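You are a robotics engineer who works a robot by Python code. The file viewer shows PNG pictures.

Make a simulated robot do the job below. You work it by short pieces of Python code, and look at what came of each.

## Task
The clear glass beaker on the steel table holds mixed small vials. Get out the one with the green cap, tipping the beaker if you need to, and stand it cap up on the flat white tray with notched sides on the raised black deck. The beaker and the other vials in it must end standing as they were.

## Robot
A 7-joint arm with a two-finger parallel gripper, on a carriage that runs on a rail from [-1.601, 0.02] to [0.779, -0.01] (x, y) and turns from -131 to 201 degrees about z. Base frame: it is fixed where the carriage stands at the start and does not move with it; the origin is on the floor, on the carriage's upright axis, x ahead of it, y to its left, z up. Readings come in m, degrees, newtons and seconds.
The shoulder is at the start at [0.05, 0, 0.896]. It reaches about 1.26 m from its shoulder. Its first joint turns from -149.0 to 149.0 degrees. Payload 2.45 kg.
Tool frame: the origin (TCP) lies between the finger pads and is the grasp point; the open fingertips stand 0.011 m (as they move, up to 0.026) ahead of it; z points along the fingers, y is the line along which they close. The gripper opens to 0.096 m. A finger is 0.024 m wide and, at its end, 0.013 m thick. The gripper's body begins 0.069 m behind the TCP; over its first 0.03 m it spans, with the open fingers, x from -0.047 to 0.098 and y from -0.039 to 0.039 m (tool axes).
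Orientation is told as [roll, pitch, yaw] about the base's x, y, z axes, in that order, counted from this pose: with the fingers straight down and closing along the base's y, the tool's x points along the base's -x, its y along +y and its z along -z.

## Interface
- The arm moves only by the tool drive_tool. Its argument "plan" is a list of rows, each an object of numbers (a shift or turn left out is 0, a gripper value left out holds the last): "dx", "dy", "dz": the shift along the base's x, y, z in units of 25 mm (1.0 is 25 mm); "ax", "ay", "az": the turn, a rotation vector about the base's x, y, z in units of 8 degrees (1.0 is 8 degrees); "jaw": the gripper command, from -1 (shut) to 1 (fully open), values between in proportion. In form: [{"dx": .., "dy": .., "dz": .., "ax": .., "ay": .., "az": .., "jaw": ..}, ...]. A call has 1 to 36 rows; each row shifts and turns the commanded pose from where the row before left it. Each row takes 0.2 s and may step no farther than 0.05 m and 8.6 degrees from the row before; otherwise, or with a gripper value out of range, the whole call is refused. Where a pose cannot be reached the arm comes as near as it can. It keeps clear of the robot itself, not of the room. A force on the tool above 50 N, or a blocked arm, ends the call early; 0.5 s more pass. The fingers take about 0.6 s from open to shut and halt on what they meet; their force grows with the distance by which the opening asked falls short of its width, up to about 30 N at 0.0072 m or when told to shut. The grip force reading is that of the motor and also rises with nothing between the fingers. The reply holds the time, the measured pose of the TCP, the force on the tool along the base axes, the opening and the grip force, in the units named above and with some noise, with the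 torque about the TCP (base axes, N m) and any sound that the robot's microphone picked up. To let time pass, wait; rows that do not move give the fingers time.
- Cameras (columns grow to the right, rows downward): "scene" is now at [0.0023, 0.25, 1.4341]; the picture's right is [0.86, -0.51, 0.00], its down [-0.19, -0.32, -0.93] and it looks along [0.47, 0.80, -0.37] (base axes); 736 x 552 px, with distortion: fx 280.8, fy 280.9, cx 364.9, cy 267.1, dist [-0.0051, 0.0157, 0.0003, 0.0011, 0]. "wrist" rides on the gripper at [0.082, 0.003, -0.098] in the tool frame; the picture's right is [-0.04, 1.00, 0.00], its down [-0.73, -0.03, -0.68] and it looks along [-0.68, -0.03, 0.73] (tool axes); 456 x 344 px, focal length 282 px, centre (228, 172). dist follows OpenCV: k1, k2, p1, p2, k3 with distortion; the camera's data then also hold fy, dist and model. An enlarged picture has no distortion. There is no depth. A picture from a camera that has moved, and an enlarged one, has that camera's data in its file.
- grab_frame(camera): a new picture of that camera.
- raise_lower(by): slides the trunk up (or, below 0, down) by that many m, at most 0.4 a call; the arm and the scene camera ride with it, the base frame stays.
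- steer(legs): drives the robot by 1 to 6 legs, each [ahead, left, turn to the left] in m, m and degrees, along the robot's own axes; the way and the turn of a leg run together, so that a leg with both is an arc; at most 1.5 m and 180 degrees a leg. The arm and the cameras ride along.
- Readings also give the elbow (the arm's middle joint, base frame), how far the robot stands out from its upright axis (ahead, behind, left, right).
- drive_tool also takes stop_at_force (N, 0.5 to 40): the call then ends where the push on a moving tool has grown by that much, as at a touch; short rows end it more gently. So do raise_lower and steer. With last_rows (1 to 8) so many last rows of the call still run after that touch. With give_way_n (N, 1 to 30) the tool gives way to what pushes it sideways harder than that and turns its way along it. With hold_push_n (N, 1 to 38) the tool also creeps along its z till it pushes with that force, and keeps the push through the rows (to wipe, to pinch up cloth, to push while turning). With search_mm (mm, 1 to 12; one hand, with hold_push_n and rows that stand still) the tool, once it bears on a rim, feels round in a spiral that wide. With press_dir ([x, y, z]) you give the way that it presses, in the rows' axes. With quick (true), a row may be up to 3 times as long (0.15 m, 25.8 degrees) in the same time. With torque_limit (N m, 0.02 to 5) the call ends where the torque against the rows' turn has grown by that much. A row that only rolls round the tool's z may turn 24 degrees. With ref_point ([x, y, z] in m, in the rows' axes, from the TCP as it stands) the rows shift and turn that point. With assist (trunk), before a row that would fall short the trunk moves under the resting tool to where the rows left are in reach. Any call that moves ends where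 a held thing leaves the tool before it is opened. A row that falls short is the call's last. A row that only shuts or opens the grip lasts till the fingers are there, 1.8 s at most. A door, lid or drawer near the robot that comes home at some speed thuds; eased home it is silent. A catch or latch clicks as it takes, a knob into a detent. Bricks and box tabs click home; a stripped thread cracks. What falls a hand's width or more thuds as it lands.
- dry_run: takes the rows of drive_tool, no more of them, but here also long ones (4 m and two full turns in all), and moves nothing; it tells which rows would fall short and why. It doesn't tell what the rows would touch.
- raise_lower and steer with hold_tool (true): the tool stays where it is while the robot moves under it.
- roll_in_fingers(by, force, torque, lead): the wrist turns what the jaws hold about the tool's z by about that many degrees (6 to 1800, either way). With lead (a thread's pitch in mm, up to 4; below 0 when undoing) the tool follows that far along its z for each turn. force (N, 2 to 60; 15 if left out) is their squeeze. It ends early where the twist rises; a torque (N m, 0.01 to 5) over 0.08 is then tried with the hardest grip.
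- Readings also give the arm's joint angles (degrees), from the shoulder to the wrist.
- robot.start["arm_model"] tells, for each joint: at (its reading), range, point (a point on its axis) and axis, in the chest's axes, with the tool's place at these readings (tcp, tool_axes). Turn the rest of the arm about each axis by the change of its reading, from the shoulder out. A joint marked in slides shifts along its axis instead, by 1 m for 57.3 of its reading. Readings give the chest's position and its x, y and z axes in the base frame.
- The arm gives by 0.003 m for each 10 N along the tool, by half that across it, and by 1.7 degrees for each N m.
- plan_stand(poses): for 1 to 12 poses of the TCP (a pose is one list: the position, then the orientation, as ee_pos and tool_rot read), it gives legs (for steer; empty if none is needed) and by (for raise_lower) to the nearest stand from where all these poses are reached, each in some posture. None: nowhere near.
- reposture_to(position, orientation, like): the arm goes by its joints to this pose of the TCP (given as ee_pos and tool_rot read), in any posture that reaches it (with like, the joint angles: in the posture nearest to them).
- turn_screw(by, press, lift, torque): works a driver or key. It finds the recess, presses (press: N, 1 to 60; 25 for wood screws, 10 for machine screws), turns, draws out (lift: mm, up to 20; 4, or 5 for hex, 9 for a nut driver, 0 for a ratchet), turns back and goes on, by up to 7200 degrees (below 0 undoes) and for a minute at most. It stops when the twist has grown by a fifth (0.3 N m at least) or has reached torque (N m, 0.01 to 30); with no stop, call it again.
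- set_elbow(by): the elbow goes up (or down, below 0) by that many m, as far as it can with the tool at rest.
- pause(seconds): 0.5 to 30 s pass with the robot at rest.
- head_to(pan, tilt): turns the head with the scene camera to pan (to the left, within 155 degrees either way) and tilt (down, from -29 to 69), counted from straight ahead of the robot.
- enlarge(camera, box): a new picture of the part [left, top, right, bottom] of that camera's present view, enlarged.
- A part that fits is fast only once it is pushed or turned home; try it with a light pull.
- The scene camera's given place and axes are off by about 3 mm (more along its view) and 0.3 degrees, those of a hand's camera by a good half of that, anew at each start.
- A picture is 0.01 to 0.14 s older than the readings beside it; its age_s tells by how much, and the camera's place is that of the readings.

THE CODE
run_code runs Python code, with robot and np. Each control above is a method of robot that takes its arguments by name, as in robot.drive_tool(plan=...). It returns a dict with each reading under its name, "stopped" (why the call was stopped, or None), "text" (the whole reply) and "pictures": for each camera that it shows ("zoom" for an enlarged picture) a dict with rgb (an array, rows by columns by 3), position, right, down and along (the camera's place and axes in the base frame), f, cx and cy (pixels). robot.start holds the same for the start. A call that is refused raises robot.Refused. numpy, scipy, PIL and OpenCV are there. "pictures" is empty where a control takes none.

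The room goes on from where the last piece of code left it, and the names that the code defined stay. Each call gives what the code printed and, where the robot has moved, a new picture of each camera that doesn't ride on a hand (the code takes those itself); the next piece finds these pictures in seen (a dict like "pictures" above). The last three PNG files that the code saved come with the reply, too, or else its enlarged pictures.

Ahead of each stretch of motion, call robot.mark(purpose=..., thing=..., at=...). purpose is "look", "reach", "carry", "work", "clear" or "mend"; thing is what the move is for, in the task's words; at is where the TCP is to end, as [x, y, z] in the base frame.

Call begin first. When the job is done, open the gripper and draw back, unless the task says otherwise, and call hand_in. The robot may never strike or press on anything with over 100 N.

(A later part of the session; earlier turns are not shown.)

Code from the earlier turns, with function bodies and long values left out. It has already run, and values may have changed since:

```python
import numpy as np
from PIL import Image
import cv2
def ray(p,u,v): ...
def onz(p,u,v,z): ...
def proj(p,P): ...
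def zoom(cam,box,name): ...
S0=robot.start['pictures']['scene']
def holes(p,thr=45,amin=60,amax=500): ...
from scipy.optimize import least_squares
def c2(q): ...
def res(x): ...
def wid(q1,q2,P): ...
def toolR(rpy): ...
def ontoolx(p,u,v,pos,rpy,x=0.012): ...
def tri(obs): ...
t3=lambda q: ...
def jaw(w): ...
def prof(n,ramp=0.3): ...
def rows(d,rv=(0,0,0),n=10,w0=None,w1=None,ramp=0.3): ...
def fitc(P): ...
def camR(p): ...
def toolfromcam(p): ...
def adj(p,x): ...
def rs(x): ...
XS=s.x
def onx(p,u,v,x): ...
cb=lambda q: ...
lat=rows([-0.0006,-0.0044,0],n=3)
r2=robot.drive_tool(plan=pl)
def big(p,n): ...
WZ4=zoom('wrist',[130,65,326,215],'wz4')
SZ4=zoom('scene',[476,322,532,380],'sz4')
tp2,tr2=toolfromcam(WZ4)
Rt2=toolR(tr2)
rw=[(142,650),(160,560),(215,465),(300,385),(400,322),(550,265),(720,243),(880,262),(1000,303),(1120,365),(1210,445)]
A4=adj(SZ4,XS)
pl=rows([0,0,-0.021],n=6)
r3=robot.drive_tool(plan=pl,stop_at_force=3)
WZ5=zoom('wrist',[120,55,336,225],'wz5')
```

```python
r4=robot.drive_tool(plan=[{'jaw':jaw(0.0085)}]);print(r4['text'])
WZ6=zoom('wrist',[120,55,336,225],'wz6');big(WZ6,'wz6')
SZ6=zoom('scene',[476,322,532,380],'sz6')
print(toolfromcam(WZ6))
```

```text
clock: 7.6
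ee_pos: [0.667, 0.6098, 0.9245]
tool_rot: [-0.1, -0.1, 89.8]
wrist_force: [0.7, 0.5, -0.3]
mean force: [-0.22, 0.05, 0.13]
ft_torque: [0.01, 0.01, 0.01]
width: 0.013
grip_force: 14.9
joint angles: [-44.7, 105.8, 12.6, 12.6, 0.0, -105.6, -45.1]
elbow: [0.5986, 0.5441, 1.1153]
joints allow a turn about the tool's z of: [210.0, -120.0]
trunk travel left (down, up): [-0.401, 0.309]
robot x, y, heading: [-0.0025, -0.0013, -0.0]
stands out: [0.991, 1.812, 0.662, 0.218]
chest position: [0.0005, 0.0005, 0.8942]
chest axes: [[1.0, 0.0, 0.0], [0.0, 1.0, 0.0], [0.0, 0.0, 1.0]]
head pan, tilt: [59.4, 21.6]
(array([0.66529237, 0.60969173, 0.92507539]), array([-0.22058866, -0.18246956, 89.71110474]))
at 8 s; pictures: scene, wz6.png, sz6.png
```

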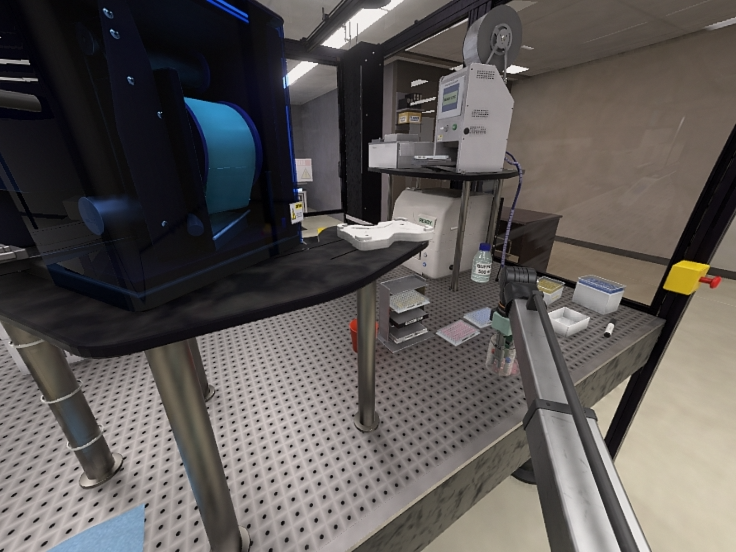

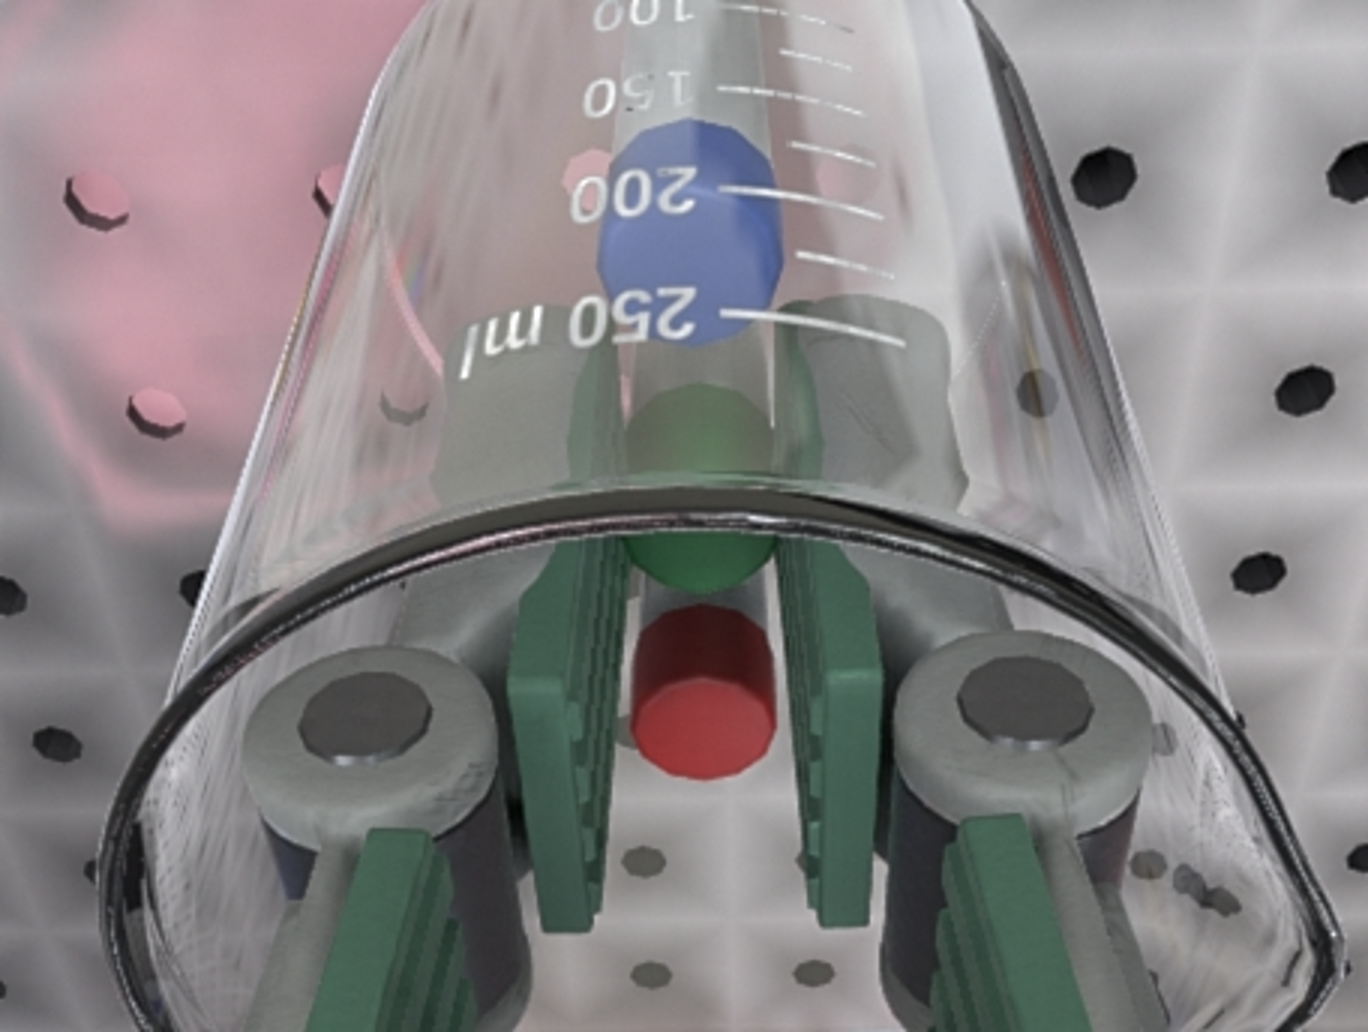

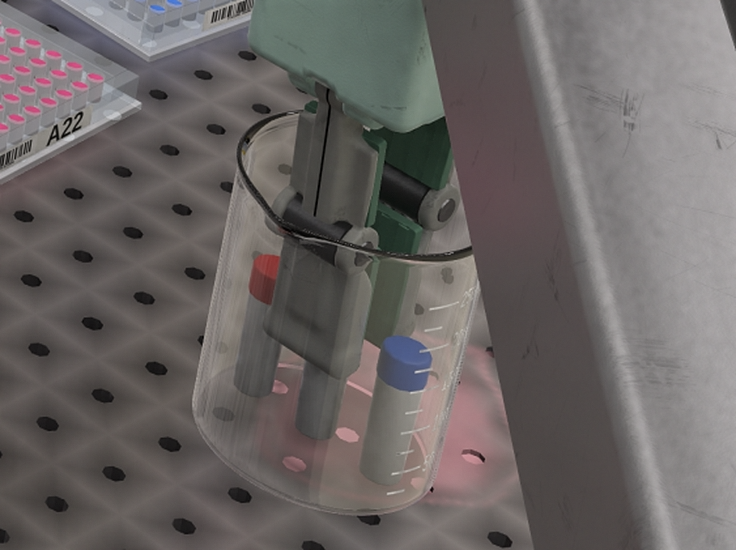

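```python
dz=np.array([2,5,8,11,14,17,19,20,20,18,15,12,8,4,2,0])/1000
dy=np.array([0,0,0,0,0,0,0,0,2,7,12,15,15,11,6,2])/1000
print(dz.sum(),dy.sum(),np.cumsum(dz)[7])
pl=[{'dy':float(b/0.025),'dz':float(a/0.025)} for a,b in zip(dz,dy)]
d=robot.dry_run(plan=pl);print(d['text'])
if 'every row' in d['text']:
    robot.mark(purpose='carry',thing='vial with the green cap',at=[0.667,0.68,1.10])
    r5=robot.drive_tool(plan=pl);print(r5['text'])
    W7=robot.grab_frame(camera='wrist')['pictures']['wrist'];big(W7,'w7')
    SZ7=zoom('scene',[476,322,532,380],'sz7')
    u,v=proj(S0,np.array(r5['ee_pos'])-[0,0,0.025]);SZ8=zoom('scene',[int(u-28),int(v-24),int(u+28),int(v+24)],'sz8')
```

```text
0.175 0.07 0.096
every row is in reach
clock: 11.2
ee_pos: [0.6643, 0.6796, 1.0998]
tool_rot: [-0.1, -0.1, 89.8]
wrist_force: [-0.6, -0.6, -0.7]
ft_torque: [0.01, -0.05, -0.02]
width: 0.013
grip_force: 14.6
joint angles: [-47.8, 114.7, 15.7, 15.7, 0.0, -114.5, -41.9]
elbow: [0.6048, 0.6142, 1.2754]
joints allow a turn about the tool's z of: [210.0, -130.0]
trunk travel left (down, up): [-0.401, 0.309]
robot x, y, heading: [-0.0025, -0.0013, -0.0]
stands out: [0.991, 1.812, 0.732, 0.218]
chest position: [0.0005, 0.0005, 0.8942]
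chest axes: [[1.0, 0.0, 0.0], [0.0, 1.0, 0.0], [0.0, 0.0, 1.0]]
head pan, tilt: [59.4, 21.6]
at 11 s; pictures: scene, w7.png, sz7.png, sz8.png
```

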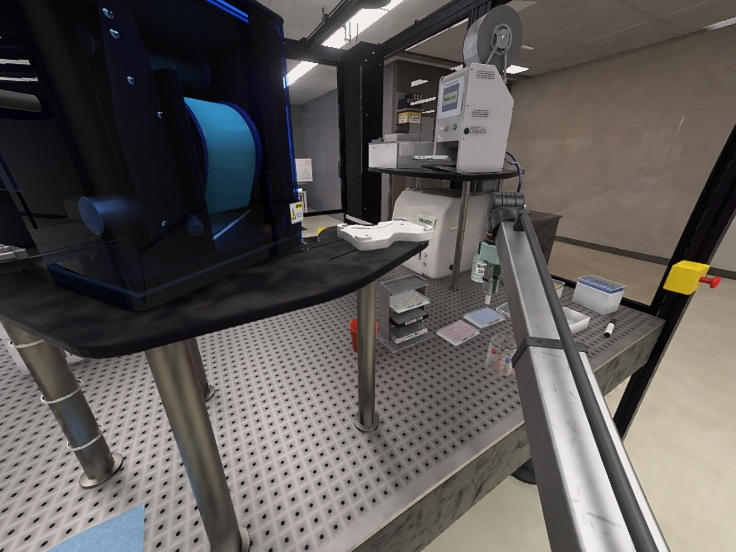

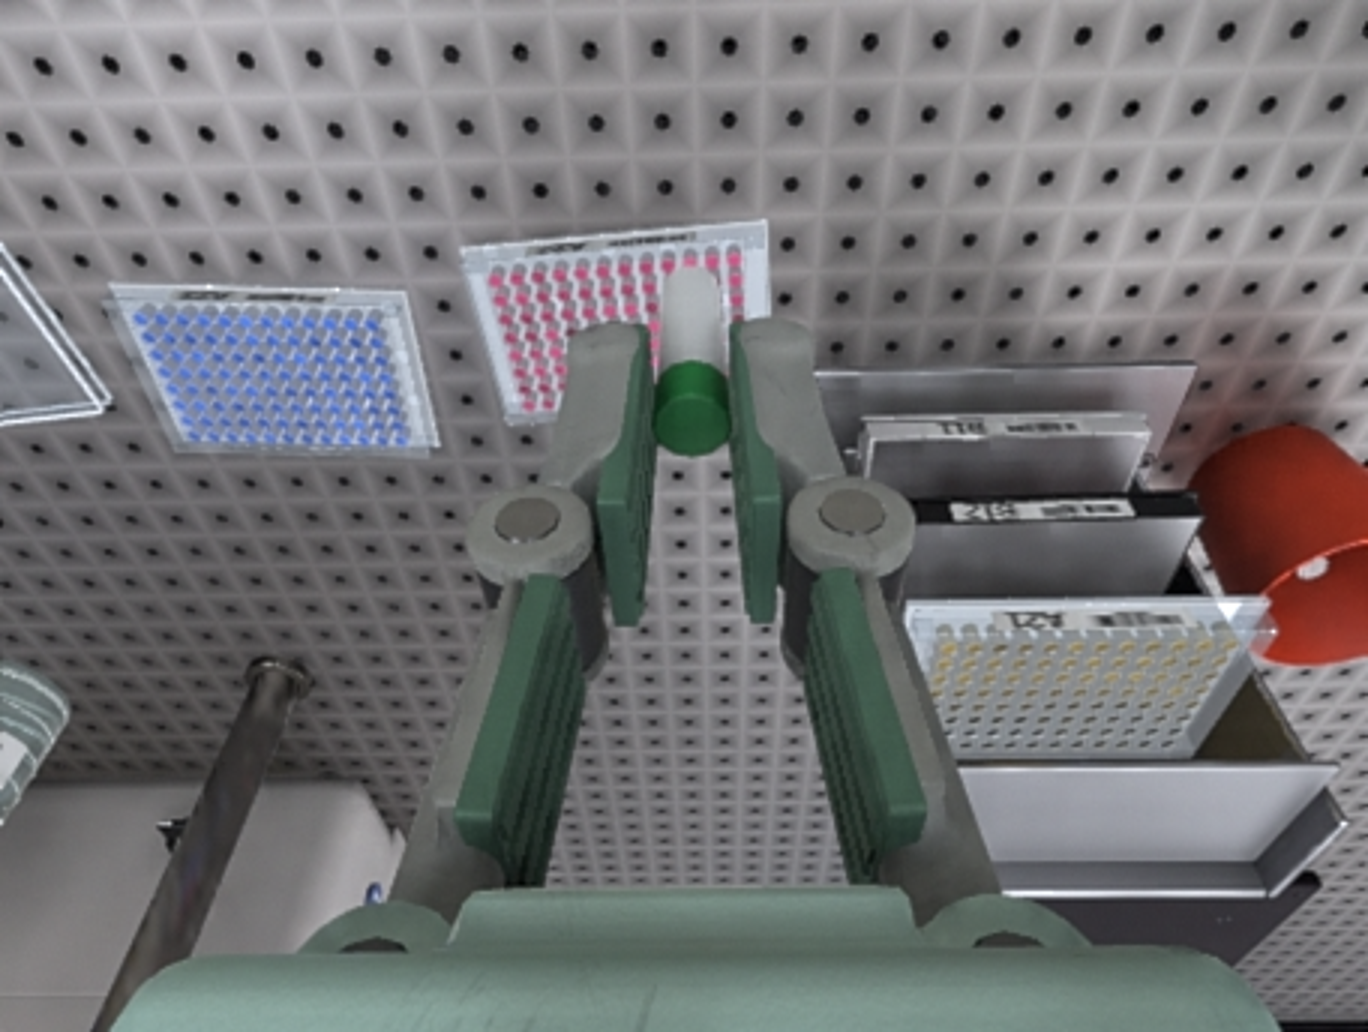

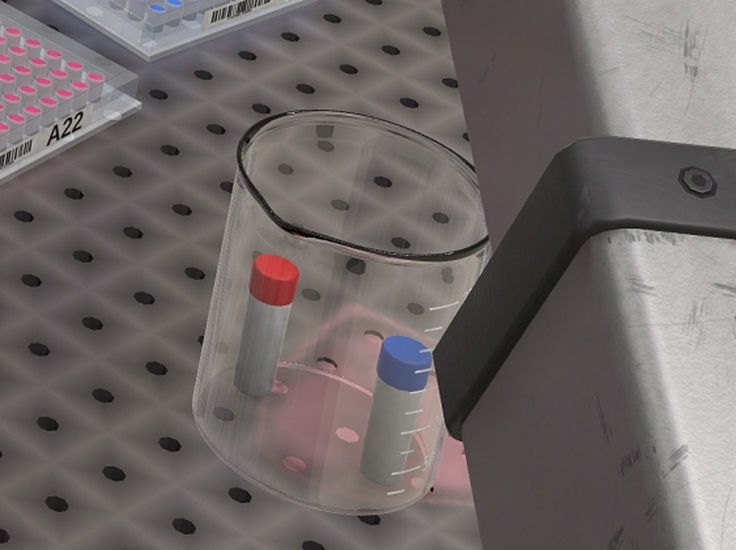

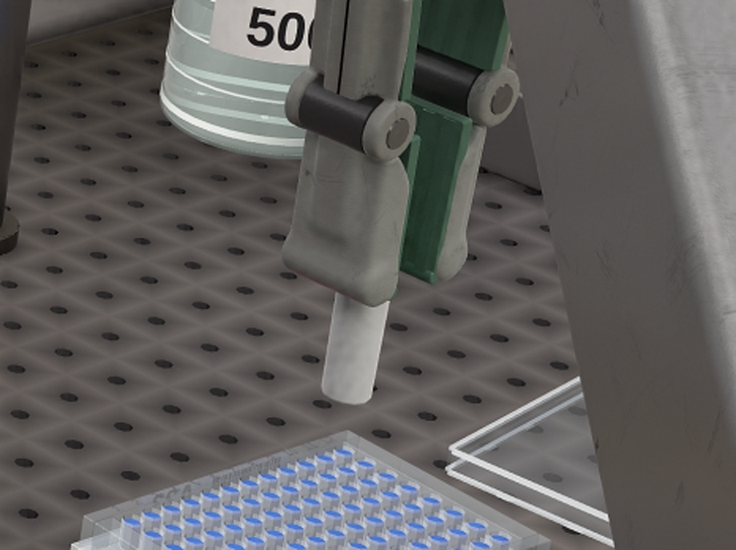

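```python
TL=zoom('scene',[332,212,440,256],'tl')
robot.mark(purpose='carry',thing='vial with the green cap',at=[0.665,0.68,1.405])
r6=robot.raise_lower(by=0.305);print(r6['text'])
S8=robot.grab_frame(camera='scene')['pictures']['scene']
u,v=proj(S8,[0.30,0.68,1.305]);print(u,v)
TH=zoom('scene',[int(u-55),int(v-41),int(u+55),int(v+41)],'th')
W8=robot.grab_frame(camera='wrist')['pictures']['wrist'];big(W8,'w8')
print({a:b for a,b in TH.items() if a!='rgb'})
```

```text
clock: 15.1
ee_pos: [0.6665, 0.6788, 1.4046]
tool_rot: [-0.1, -0.1, 89.8]
wrist_force: [-0.5, -0.2, 0.4]
ft_torque: [0.02, -0.03, 0.02]
width: 0.013
grip_force: 14.2
joint angles: [-47.8, 114.7, 15.7, 15.7, 0.0, -114.4, -41.9]
elbow: [0.6072, 0.6121, 1.5812]
trunk travel left (down, up): [-0.706, 0.004]
robot x, y, heading: [-0.0025, -0.0013, -0.0]
stands out: [0.991, 1.812, 0.732, 0.219]
chest position: [-0.0001, -0.0007, 1.2006]
chest axes: [[1.0, 0.0, 0.0001], [0.0, 1.0, 0.0001], [-0.0001, -0.0001, 1.0]]
head pan, tilt: [59.4, 21.6]
381.22766460695254 359.06429058592545
{'position': array([0.0022, 0.2498, 1.7386]), 'right': array([ 0.8608, -0.5089,  0.    ]), 'down': array([-0.1873, -0.3168, -0.9298]), 'along': array([ 0.4732,  0.8004, -0.368 ]), 'f': 1877.8, 'cx': 260.5, 'cy': -339.1, 'age_s': 0.028}
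at 15 s; pictures: scene, tl.png, th.png, w8.png
```

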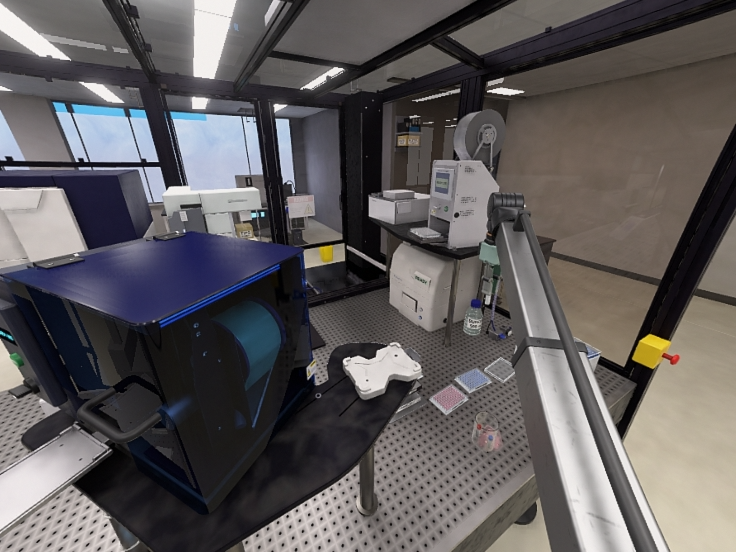

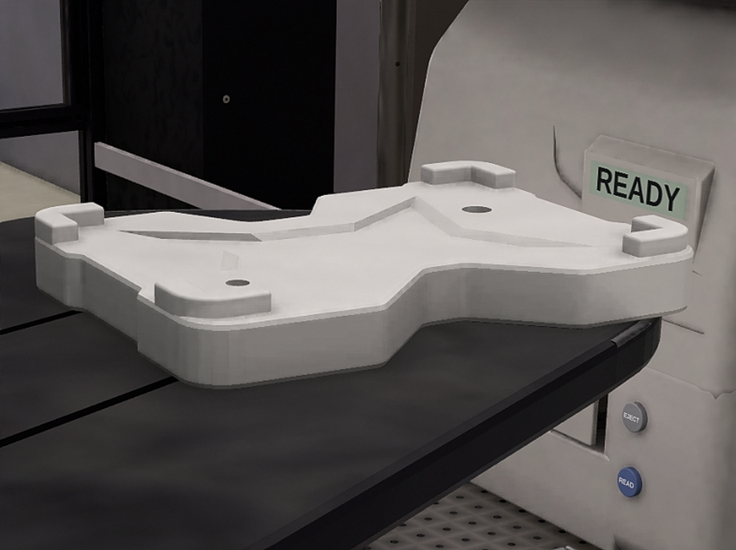

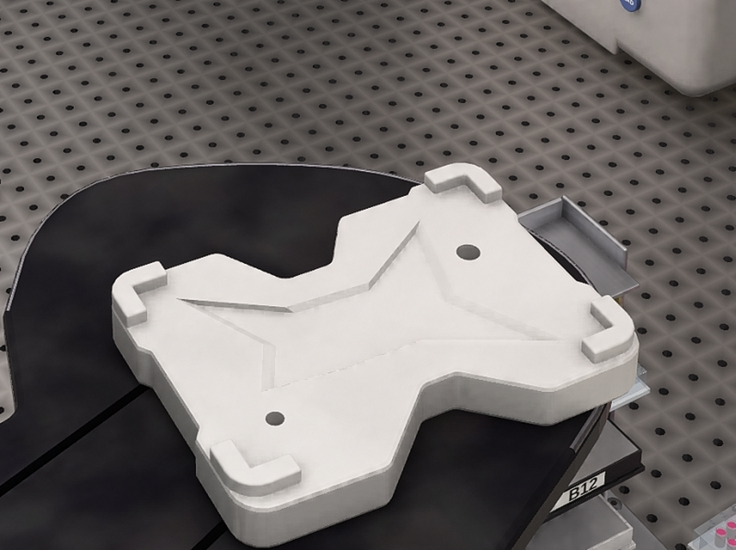

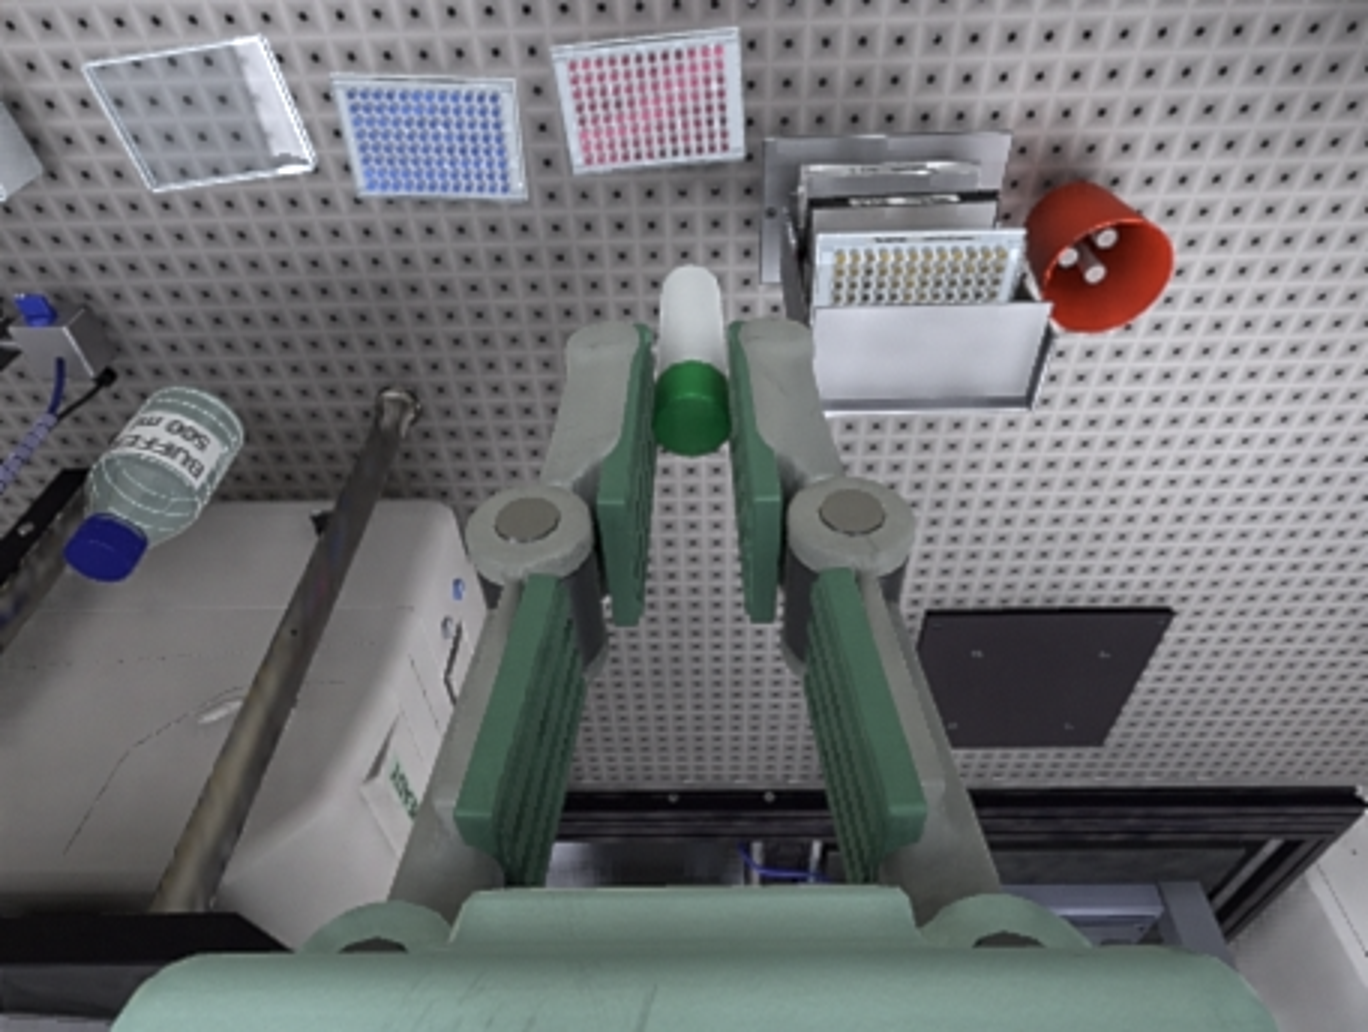

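```python
aL,aH=adj(TL,XS),adj(TH,XS)
for n,a,b in (('hole1',(238,282.5),(275,418.5)),('hole2',(476,209.5),(468,252)),('star tipFL',(116,230),(177,298.5)),('star tipFR',(414,197),(420,219)),('star tipNR',(597,247),(563,340)),('starFL top',(251,233),(285,306)),('starFL bot',(263,241),(294,312)),('starFR top',(355,222),(367,283)),('starFR bot',(355,231),(369,290))):
    X,e=tri([(aL,*a),(aH,*b)]);X0,_=tri([(TL,*a),(TH,*b)]);print(n,np.round(X,4),np.round(X0,4),np.round(e[0],5))
a0,a8=adj(S0,XS),adj(S8,XS)
for n,a,b in (('mach top right',(283,22),(303,249)),('mach bot front',(135,310),(208,513)),('label',(296,212),(311,370)),('handle',(92,215),(122,438))):
    X,e=tri([(a0,*a),(a8,*b)]);print(n,np.round(X,4),np.round(e[0],5))
M1=zoom('scene',[0,215,440,552],'m1')
T2=zoom('scene',[345,342,422,400],'t2')
g=T2['rgb'].astype(float).mean(2);Image.fromarray(np.clip((g-170)*4,0,255).astype(np.uint8)).save('t2c.png')
```

```text
hole1 [0.2293 0.6305 1.3212] [0.2329 0.6326 1.3135] 1e-05
hole2 [0.3258 0.6618 1.321 ] [0.3293 0.6647 1.3136] 0.0001
star tipFL [0.2294 0.6929 1.3212] [0.2325 0.6949 1.3135] 4e-05
star tipFR [0.3221 0.6853 1.3204] [0.3255 0.6882 1.3131] 0.00035
star tipNR [0.3259 0.6117 1.321 ] [0.3299 0.6146 1.3137] 0.00026
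starFL top [0.2581 0.6712 1.3211] [0.2615 0.6736 1.3135] 4e-05
starFL bot [0.2605 0.6692 1.3191] [0.2639 0.6716 1.3115] 0.00015
starFR top [0.2875 0.666  1.3214] [0.2909 0.6686 1.314 ] 0.00034
starFR bot [0.2874 0.6653 1.3191] [0.2909 0.6679 1.3116] 1e-05
mach top right [0.1399 0.6906 1.6006] 0.00029
mach bot front [-0.0658  0.5496  1.3123] 0.00191
label [0.1281 0.6728 1.3623] 9e-05
handle [-0.1228  0.6586  1.3866] 0.02448
at 15 s; pictures: m1.png, t2.png, t2c.png
```

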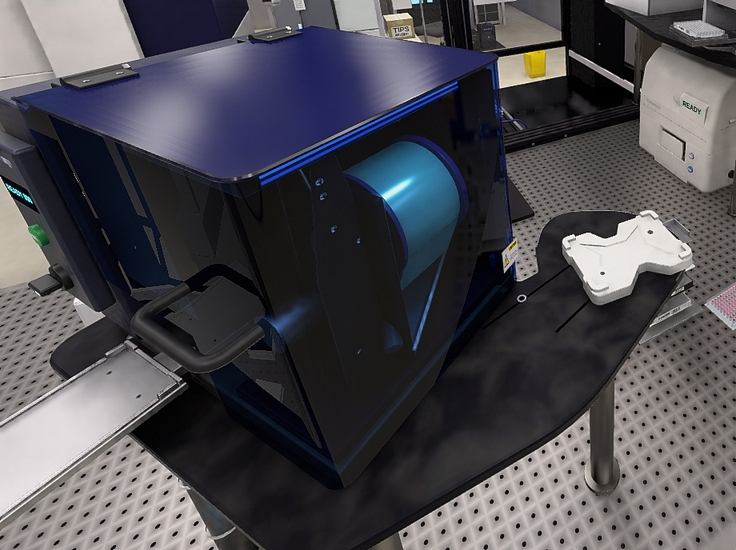

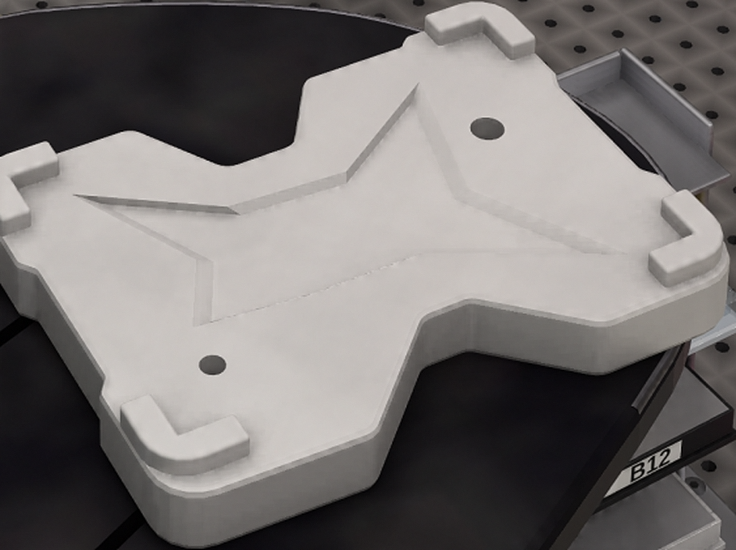

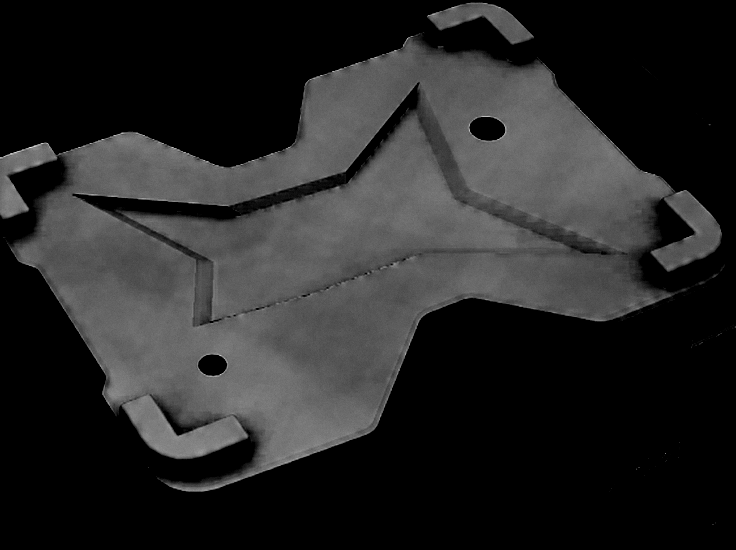

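```python
def topview(p,z,x0,x1,y0,y1,s=5000):
    xs=np.arange(x0,x1,1/s);ys=np.arange(y1,y0,-1/s);X,Y=np.meshgrid(xs,ys)
    uv=proj(p,np.stack([X,Y,np.full_like(X,z)],-1)).astype(np.float32)
    return cv2.remap(p['rgb'],uv[...,0],uv[...,1],cv2.INTER_LINEAR)
aT=adj(T2,XS)
tv=topview(aT,1.321,0.19,0.36,0.59,0.72)
Image.fromarray(np.clip((tv.astype(float)-140)*3,0,255).astype(np.uint8)).save('tv.png')
tips=np.array([onz(aT,*q,1.321) for q in ((73,195),(419,83),(628,254),(193,326))]);print(tips,tips.mean(0))
print([np.round(onz(aT,*q,1.321),4) for q in ((228,206),(345,173),(417,253),(298,297))])
aM=adj(M1,XS)
out=[onz(aM,*q,1.60) for q in ((15,102),(225,183),(370,125),(498,57))]+[onz(aM,*q,1.305) for q in ((335,490),(437,375),(515,290))]+[onz(aM,*q,1.42) for q in ((195,372),(133,325))]+[onz(aM,*q,1.33) for q in ((0,520),(185,385))]
sh=np.array([-0.343,0.004]);dd=np.array([0.617,0.68]);dd/=np.linalg.norm(dd)
for P in out: q=P[:2]-sh;print(np.round(P,3),'side clearance to arm axis',round(dd[0]*q[1]-dd[1]*q[0],3))
```

```text
[[0.22928497 0.69280995 1.321     ]
 [0.32174017 0.68390296 1.321     ]
 [0.32719754 0.61053794 1.321     ]
 [0.23164045 0.64248166 1.321     ]] [0.27746578 0.65743313 1.321     ]
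[array([0.2582, 0.6709, 1.321 ]), array([0.2877, 0.6662, 1.321 ]), array([0.2866, 0.6355, 1.321 ]), array([0.2561, 0.6379, 1.321 ])]
[-0.228  0.781  1.6  ] side clearance to arm axis 0.437
[-0.069  0.55   1.6  ] side clearance to arm axis 0.164
[0.01  0.587 1.6  ] side clearance to arm axis 0.131
[0.14  0.689 1.6  ] side clearance to arm axis 0.102
[-0.07   0.556  1.305] side clearance to arm axis 0.169
[0.024 0.614 1.305] side clearance to arm axis 0.138
[0.132 0.677 1.305] side clearance to arm axis 0.1
[-0.138  0.616  1.42 ] side clearance to arm axis 0.259
[-0.19   0.696  1.42 ] side clearance to arm axis 0.351
[-0.276  0.644  1.33 ] side clearance to arm axis 0.381
[-0.181  0.705  1.33 ] side clearance to arm axis 0.351
at 15 s; pictures: tv.png
```

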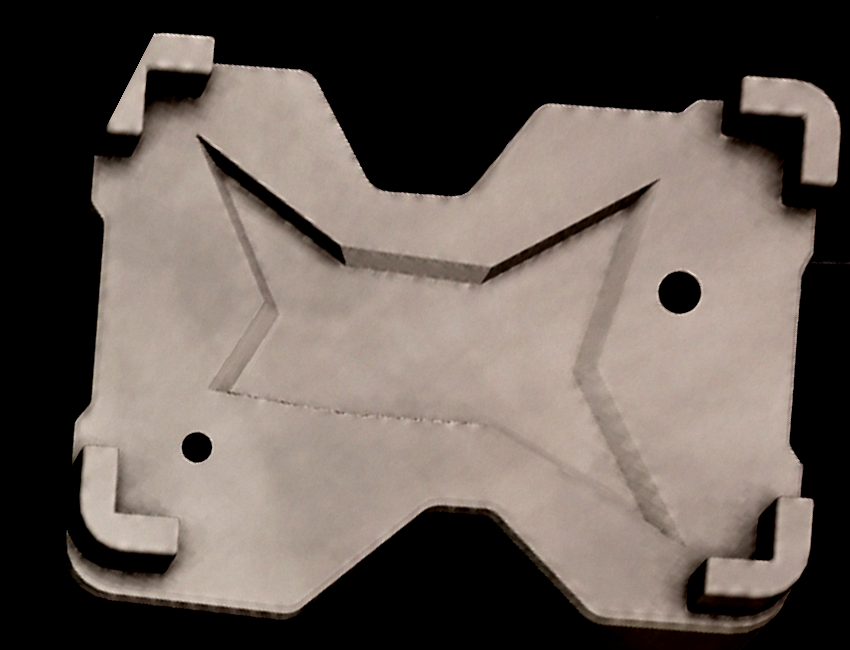

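```python
robot.mark(purpose='carry',thing='vial with the green cap',at=[0.286,0.684,1.405])
r7=robot.steer(legs=[[-0.38,0.0048,0]]);print(r7['text'])
S9=robot.grab_frame(camera='scene')['pictures']['scene']
u,v=proj(S9,[0.285,0.66,1.345]);print(u,v)
SZ9=zoom('scene',[int(u-40),int(v-30),int(u+40),int(v+30)],'sz9')
W9=robot.grab_frame(camera='wrist')['pictures']['wrist'];big(W9,'w9')
print(toolfromcam(W9))
```

```text
clock: 17.9
ee_pos: [0.2684, 0.6863, 1.4055]
tool_rot: [-0.2, -0.2, 89.9]
wrist_force: [0.6, -0.7, -0.4]
ft_torque: [0.0, 0.01, 0.0]
width: 0.013
grip_force: 15.3
joint angles: [-47.8, 114.7, 15.7, 15.7, 0.0, -114.5, -41.9]
elbow: [0.2075, 0.6208, 1.5787]
trunk travel left (down, up): [-0.705, 0.005]
robot x, y, heading: [-0.3968, 0.0064, 0.2]
stands out: [1.387, 1.417, 0.732, 0.219]
chest position: [-0.3958, 0.0055, 1.1992]
chest axes: [[1.0, 0.0024, 0.0], [-0.0024, 1.0, 0.0001], [0.0, -0.0001, 1.0]]
head pan, tilt: [59.4, 21.6]
500.4741270366085 306.52286545396805
(array([0.26861699, 0.68782589, 1.40688921]), array([-0.21043643, -0.19252769, 89.9600675 ]))
at 18 s; pictures: scene, sz9.png, w9.png
```

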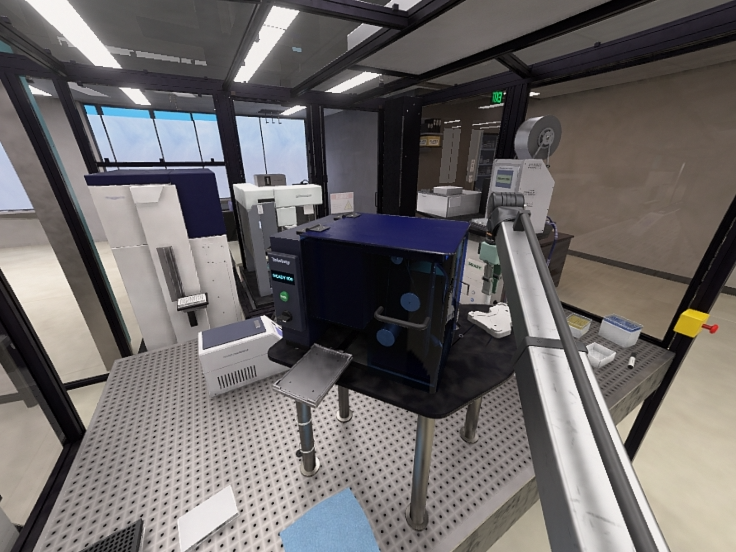

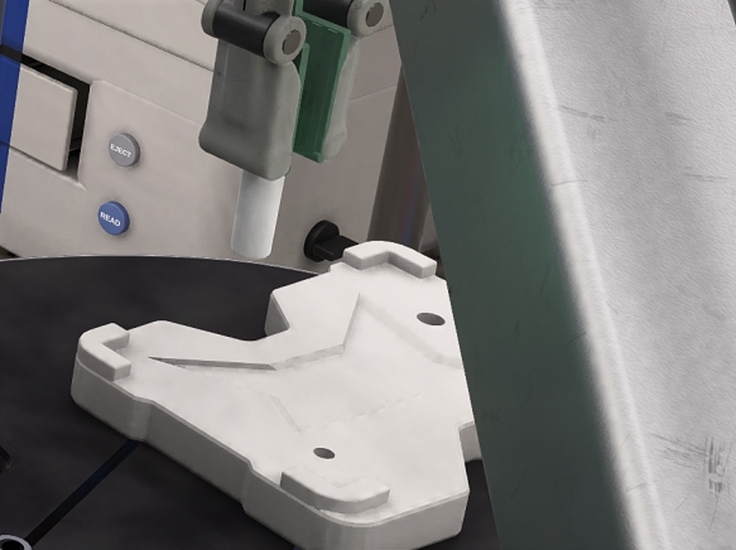

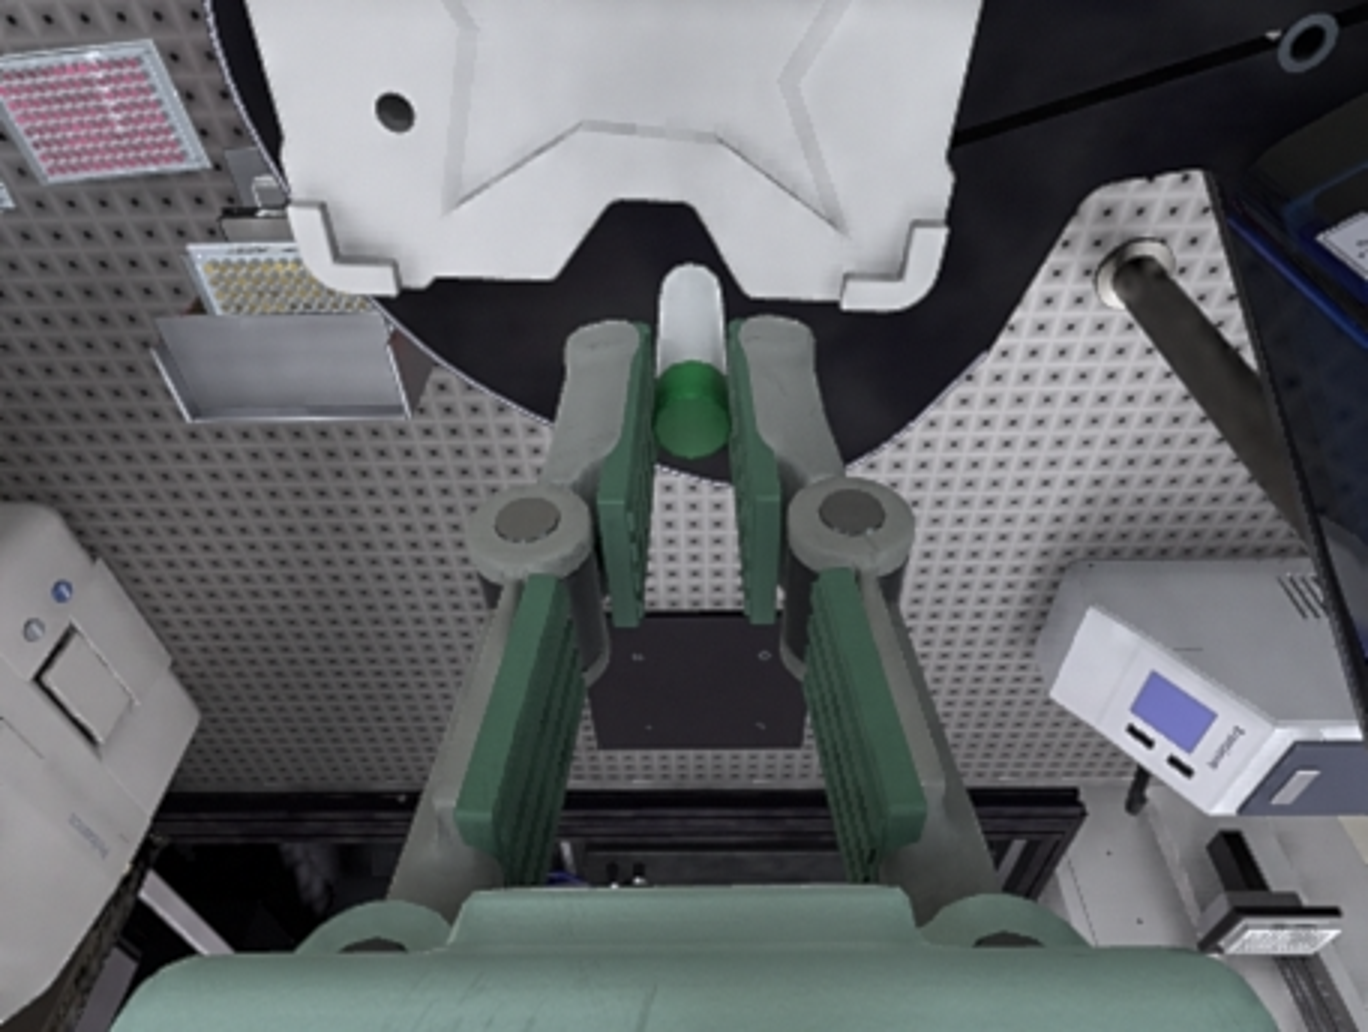

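```python
tp9,tr9=toolfromcam(W9);Rt9=toolR(tr9)
Xk=np.array([[0.3258,0.6618,1.321],[0.2293,0.6928,1.321],[0.3217,0.6839,1.321],[0.2582,0.6709,1.321],[0.2877,0.6662,1.321]])
uk=np.array([t3(q) for q in ((395,112),(850,240),(438,219),(716,143),(582,131))])
s=least_squares(lambda x:(proj(W9,Xk+x)-uk).ravel(),np.zeros(3));print('tray offset in wrist frame',s.x,np.round(s.fun,1));OFF=s.x
# scene camera registered on the tray
Xs=np.array([[0.3258,0.6618,1.321],[0.2293,0.6305,1.3212],[0.2293,0.6928,1.321],[0.3217,0.6839,1.321]])+OFF
us=np.array([(430.5,319),(324,453),(147,358),(360,290)])
s=least_squares(lambda x:np.r_[(proj(adj(SZ9,XS+np.r_[x,0,0,0]),Xs)-us).ravel(),x/0.004],np.zeros(3));print(s.x,np.round(s.fun,1));XS9=XS+np.r_[s.x,0,0,0]
VW=zoom('wrist',[190,80,270,160],'vw');big(VW,'vw')
u,v=proj(S9,tp9+[0.003,0.003,-0.04]);VS=zoom('scene',[int(u-22),int(v-17),int(u+22),int(v+17)],'vs')
Image.fromarray(VS['rgb']).resize((1472,1100),Image.BICUBIC).save('vs.png')
```

```text
tray offset in wrist frame [ 0.00255145 -0.00046016 -0.00186737] [-0.3  0.7 -0.6 -0.2  0.3 -0.7  1.5  1.  -0.9 -0.8]
[ 0.00382085  0.00217812 -0.00270249] [-0.6 -0.6  0.1 -0.4  0.5 -0.8  0.1  2.   1.   0.5 -0.7]
at 18 s; pictures: vw.png, vs.png
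```

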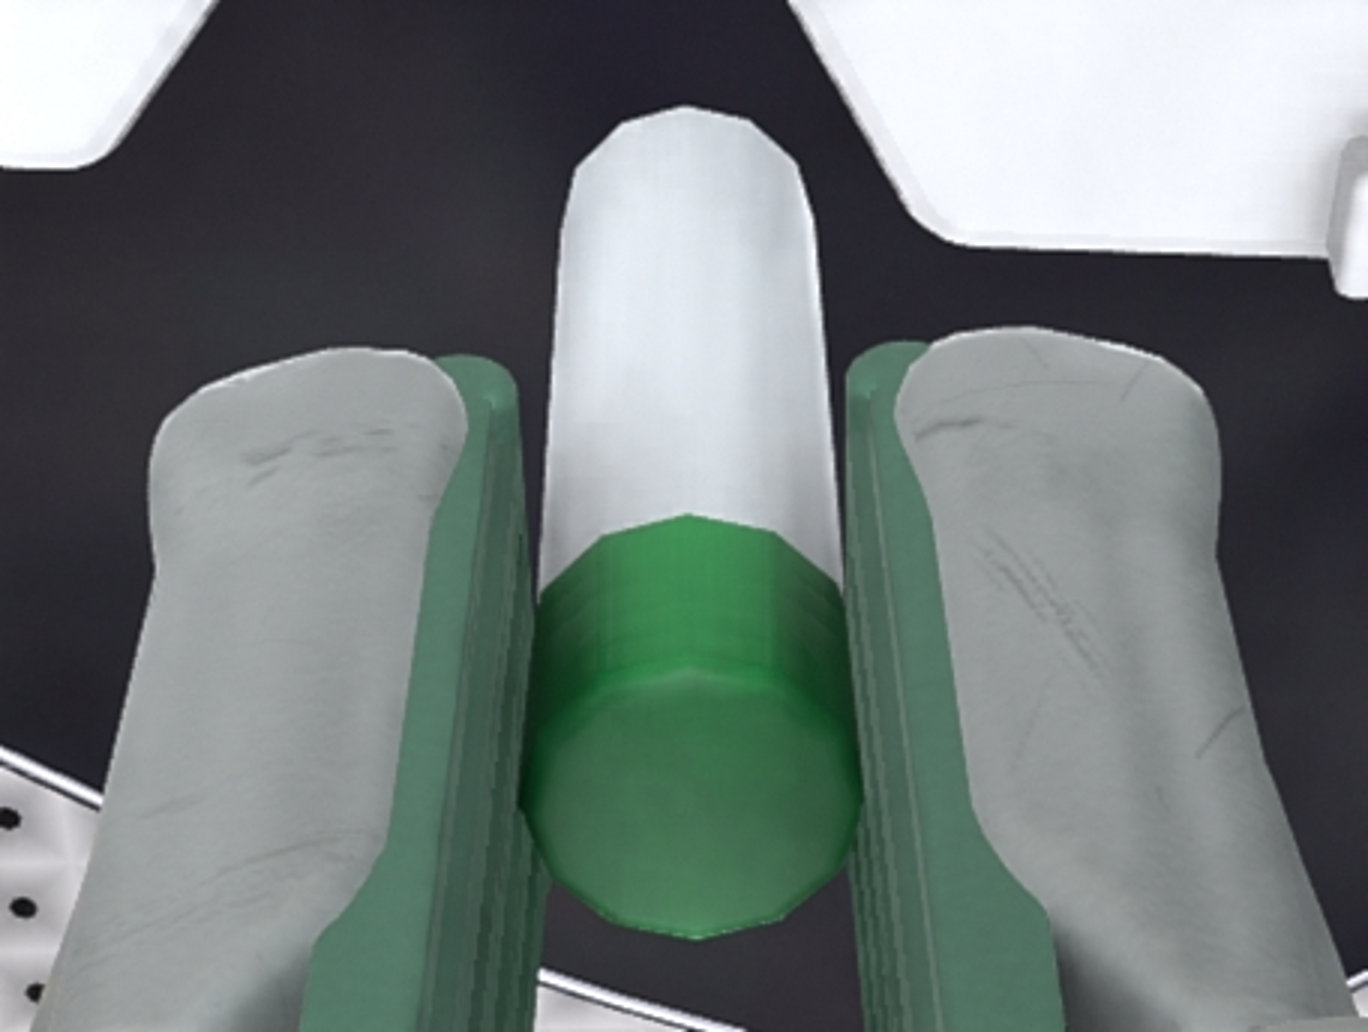

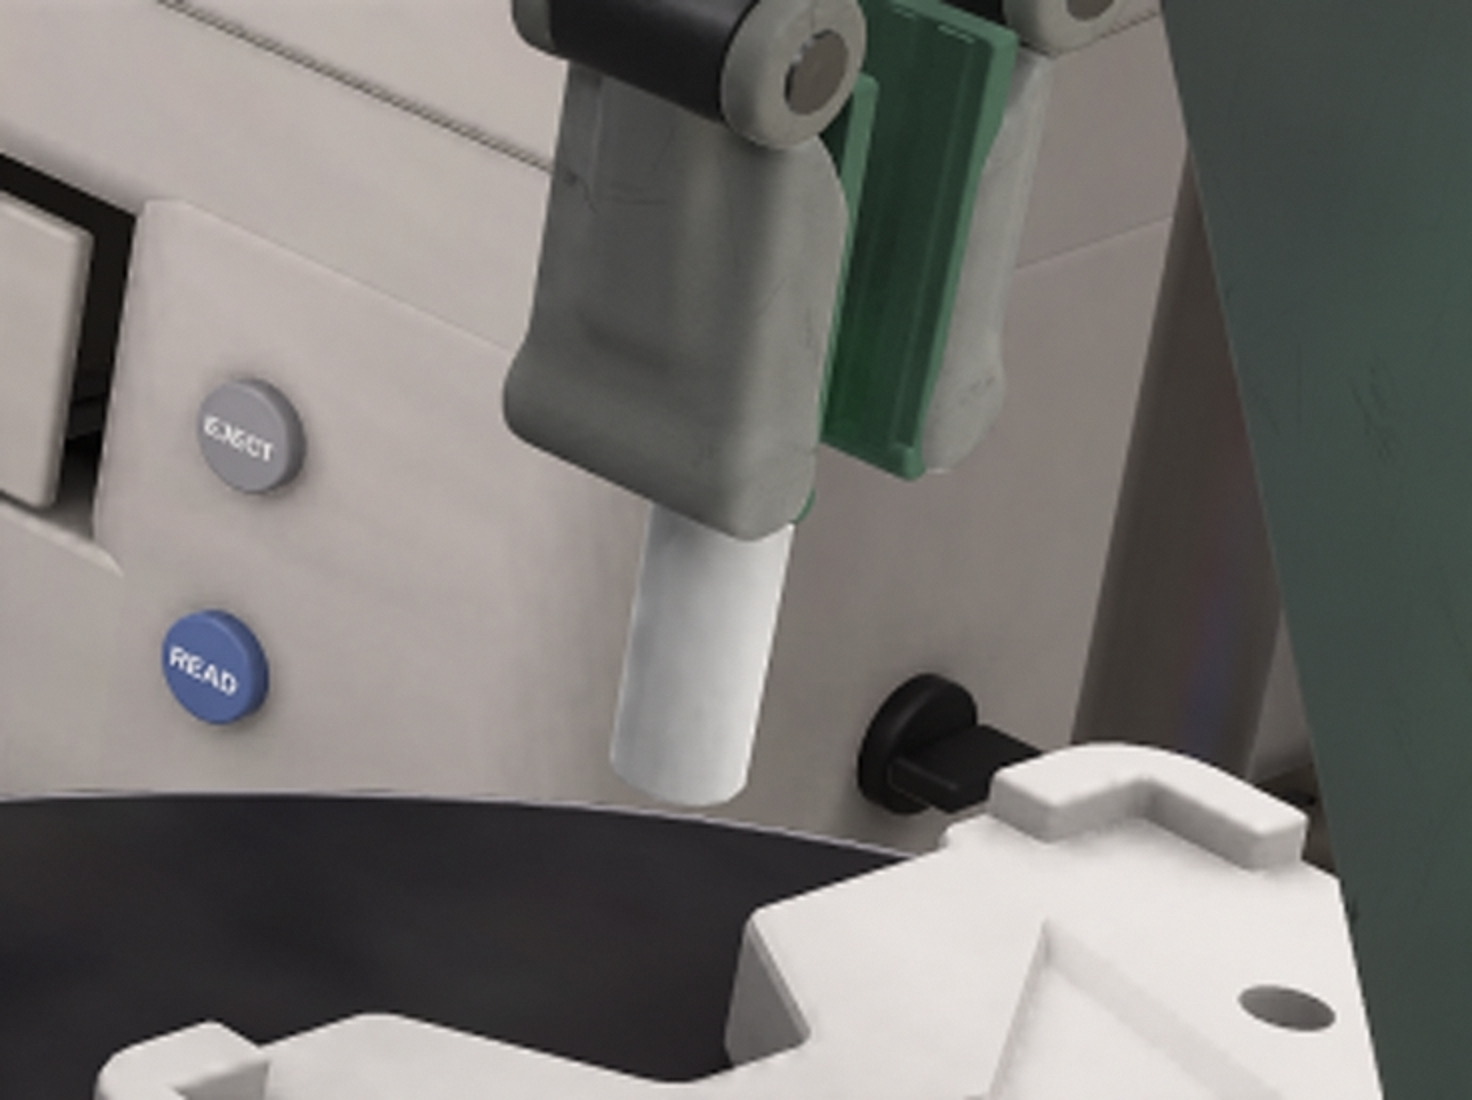

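```python
t2=lambda q:((q[0]+.5)/2-.5,(q[1]+.5)/2-.5)
aV=adj(VS,XS9)
foot,e=tri([(VW,*t3((688,227))),(aV,*t2((679,770)))]);print('foot',foot,e,Rt9.T@(foot-tp9))
a=onx(aV,*t2(((643+786)/2,545)),foot[0]);b=onx(aV,*t2(((613+750)/2,750)),foot[0]);print(a,b,'tilt about x',np.degrees(np.arctan2(a[1]-b[1],a[2]-b[2])))
top=onz(VW,*t3((691,804)),foot[2]+0.045);print('top',top,np.degrees((top-foot)[:2]/0.045))
tgt=np.array([0.283,0.651,1.319])+OFF;print(tgt,tgt-foot)
```

```text
foot [0.26766746 0.68788177 1.34964996] [np.float64(0.0003207151463692628), np.float64(0.00032071514636952957)] [0.00013712 0.00115979 0.05723524]
[0.26766746 0.68798795 1.37269559] [0.26766746 0.68765496 1.35160537] tilt about x 0.9045613164850229
top [0.267536   0.6878814  1.39464996] [-0.167378   -0.00047302]
[0.28555145 0.65053984 1.31713263] [ 0.01788399 -0.03734193 -0.03251733]
at 18 s; pictures: none, as the robot has not moved
```

```python
pl=rows([0.018,-0.0373,0],n=7)+[{'dx':0.,'dy':0.} for _ in range(2)]
for a,b in zip(pl,rows([0,0,-0.026],n=9)): a['dz']=b['dz']
d=robot.dry_run(plan=pl);print(d['text'])
if 'every row' in d['text']:
    robot.mark(purpose='carry',thing='vial with the green cap',at=[0.2865,0.649,1.373])
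    r8=robot.drive_tool(plan=pl);print(r8['text'])
    W10=robot.grab_frame(camera='wrist')['pictures']['wrist'];big(W10,'w10')
    SZ10=zoom('scene',[470,290,524,336],'sz10')
    print(toolfromcam(W10))
```

```text
every row is in reach
clock: 20.0
ee_pos: [0.2877, 0.65, 1.3789]
tool_rot: [-0.2, -0.2, 89.9]
wrist_force: [-0.2, 1.2, 0.3]
ft_torque: [0.01, 0.02, 0.0]
width: 0.013
grip_force: 14.1
joint angles: [-45.4, 113.7, 15.0, 15.0, 0.0, -113.4, -44.4]
elbow: [0.2196, 0.5849, 1.5573]
joints allow a turn about the tool's z of: [210.0, -120.0]
trunk travel left (down, up): [-0.705, 0.005]
robot x, y, heading: [-0.3973, 0.0065, 0.2]
stands out: [1.387, 1.416, 0.694, 0.218]
chest position: [-0.3963, 0.0057, 1.1992]
chest axes: [[1.0, 0.0023, 0.0], [-0.0023, 1.0, 0.0], [0.0, 0.0, 1.0]]
head pan, tilt: [59.4, 21.6]
(array([0.28672209, 0.65008776, 1.37994554]), array([-0.23842304, -0.23042092, 89.92030782]))
at 20 s; pictures: scene, w10.png, sz10.png
```

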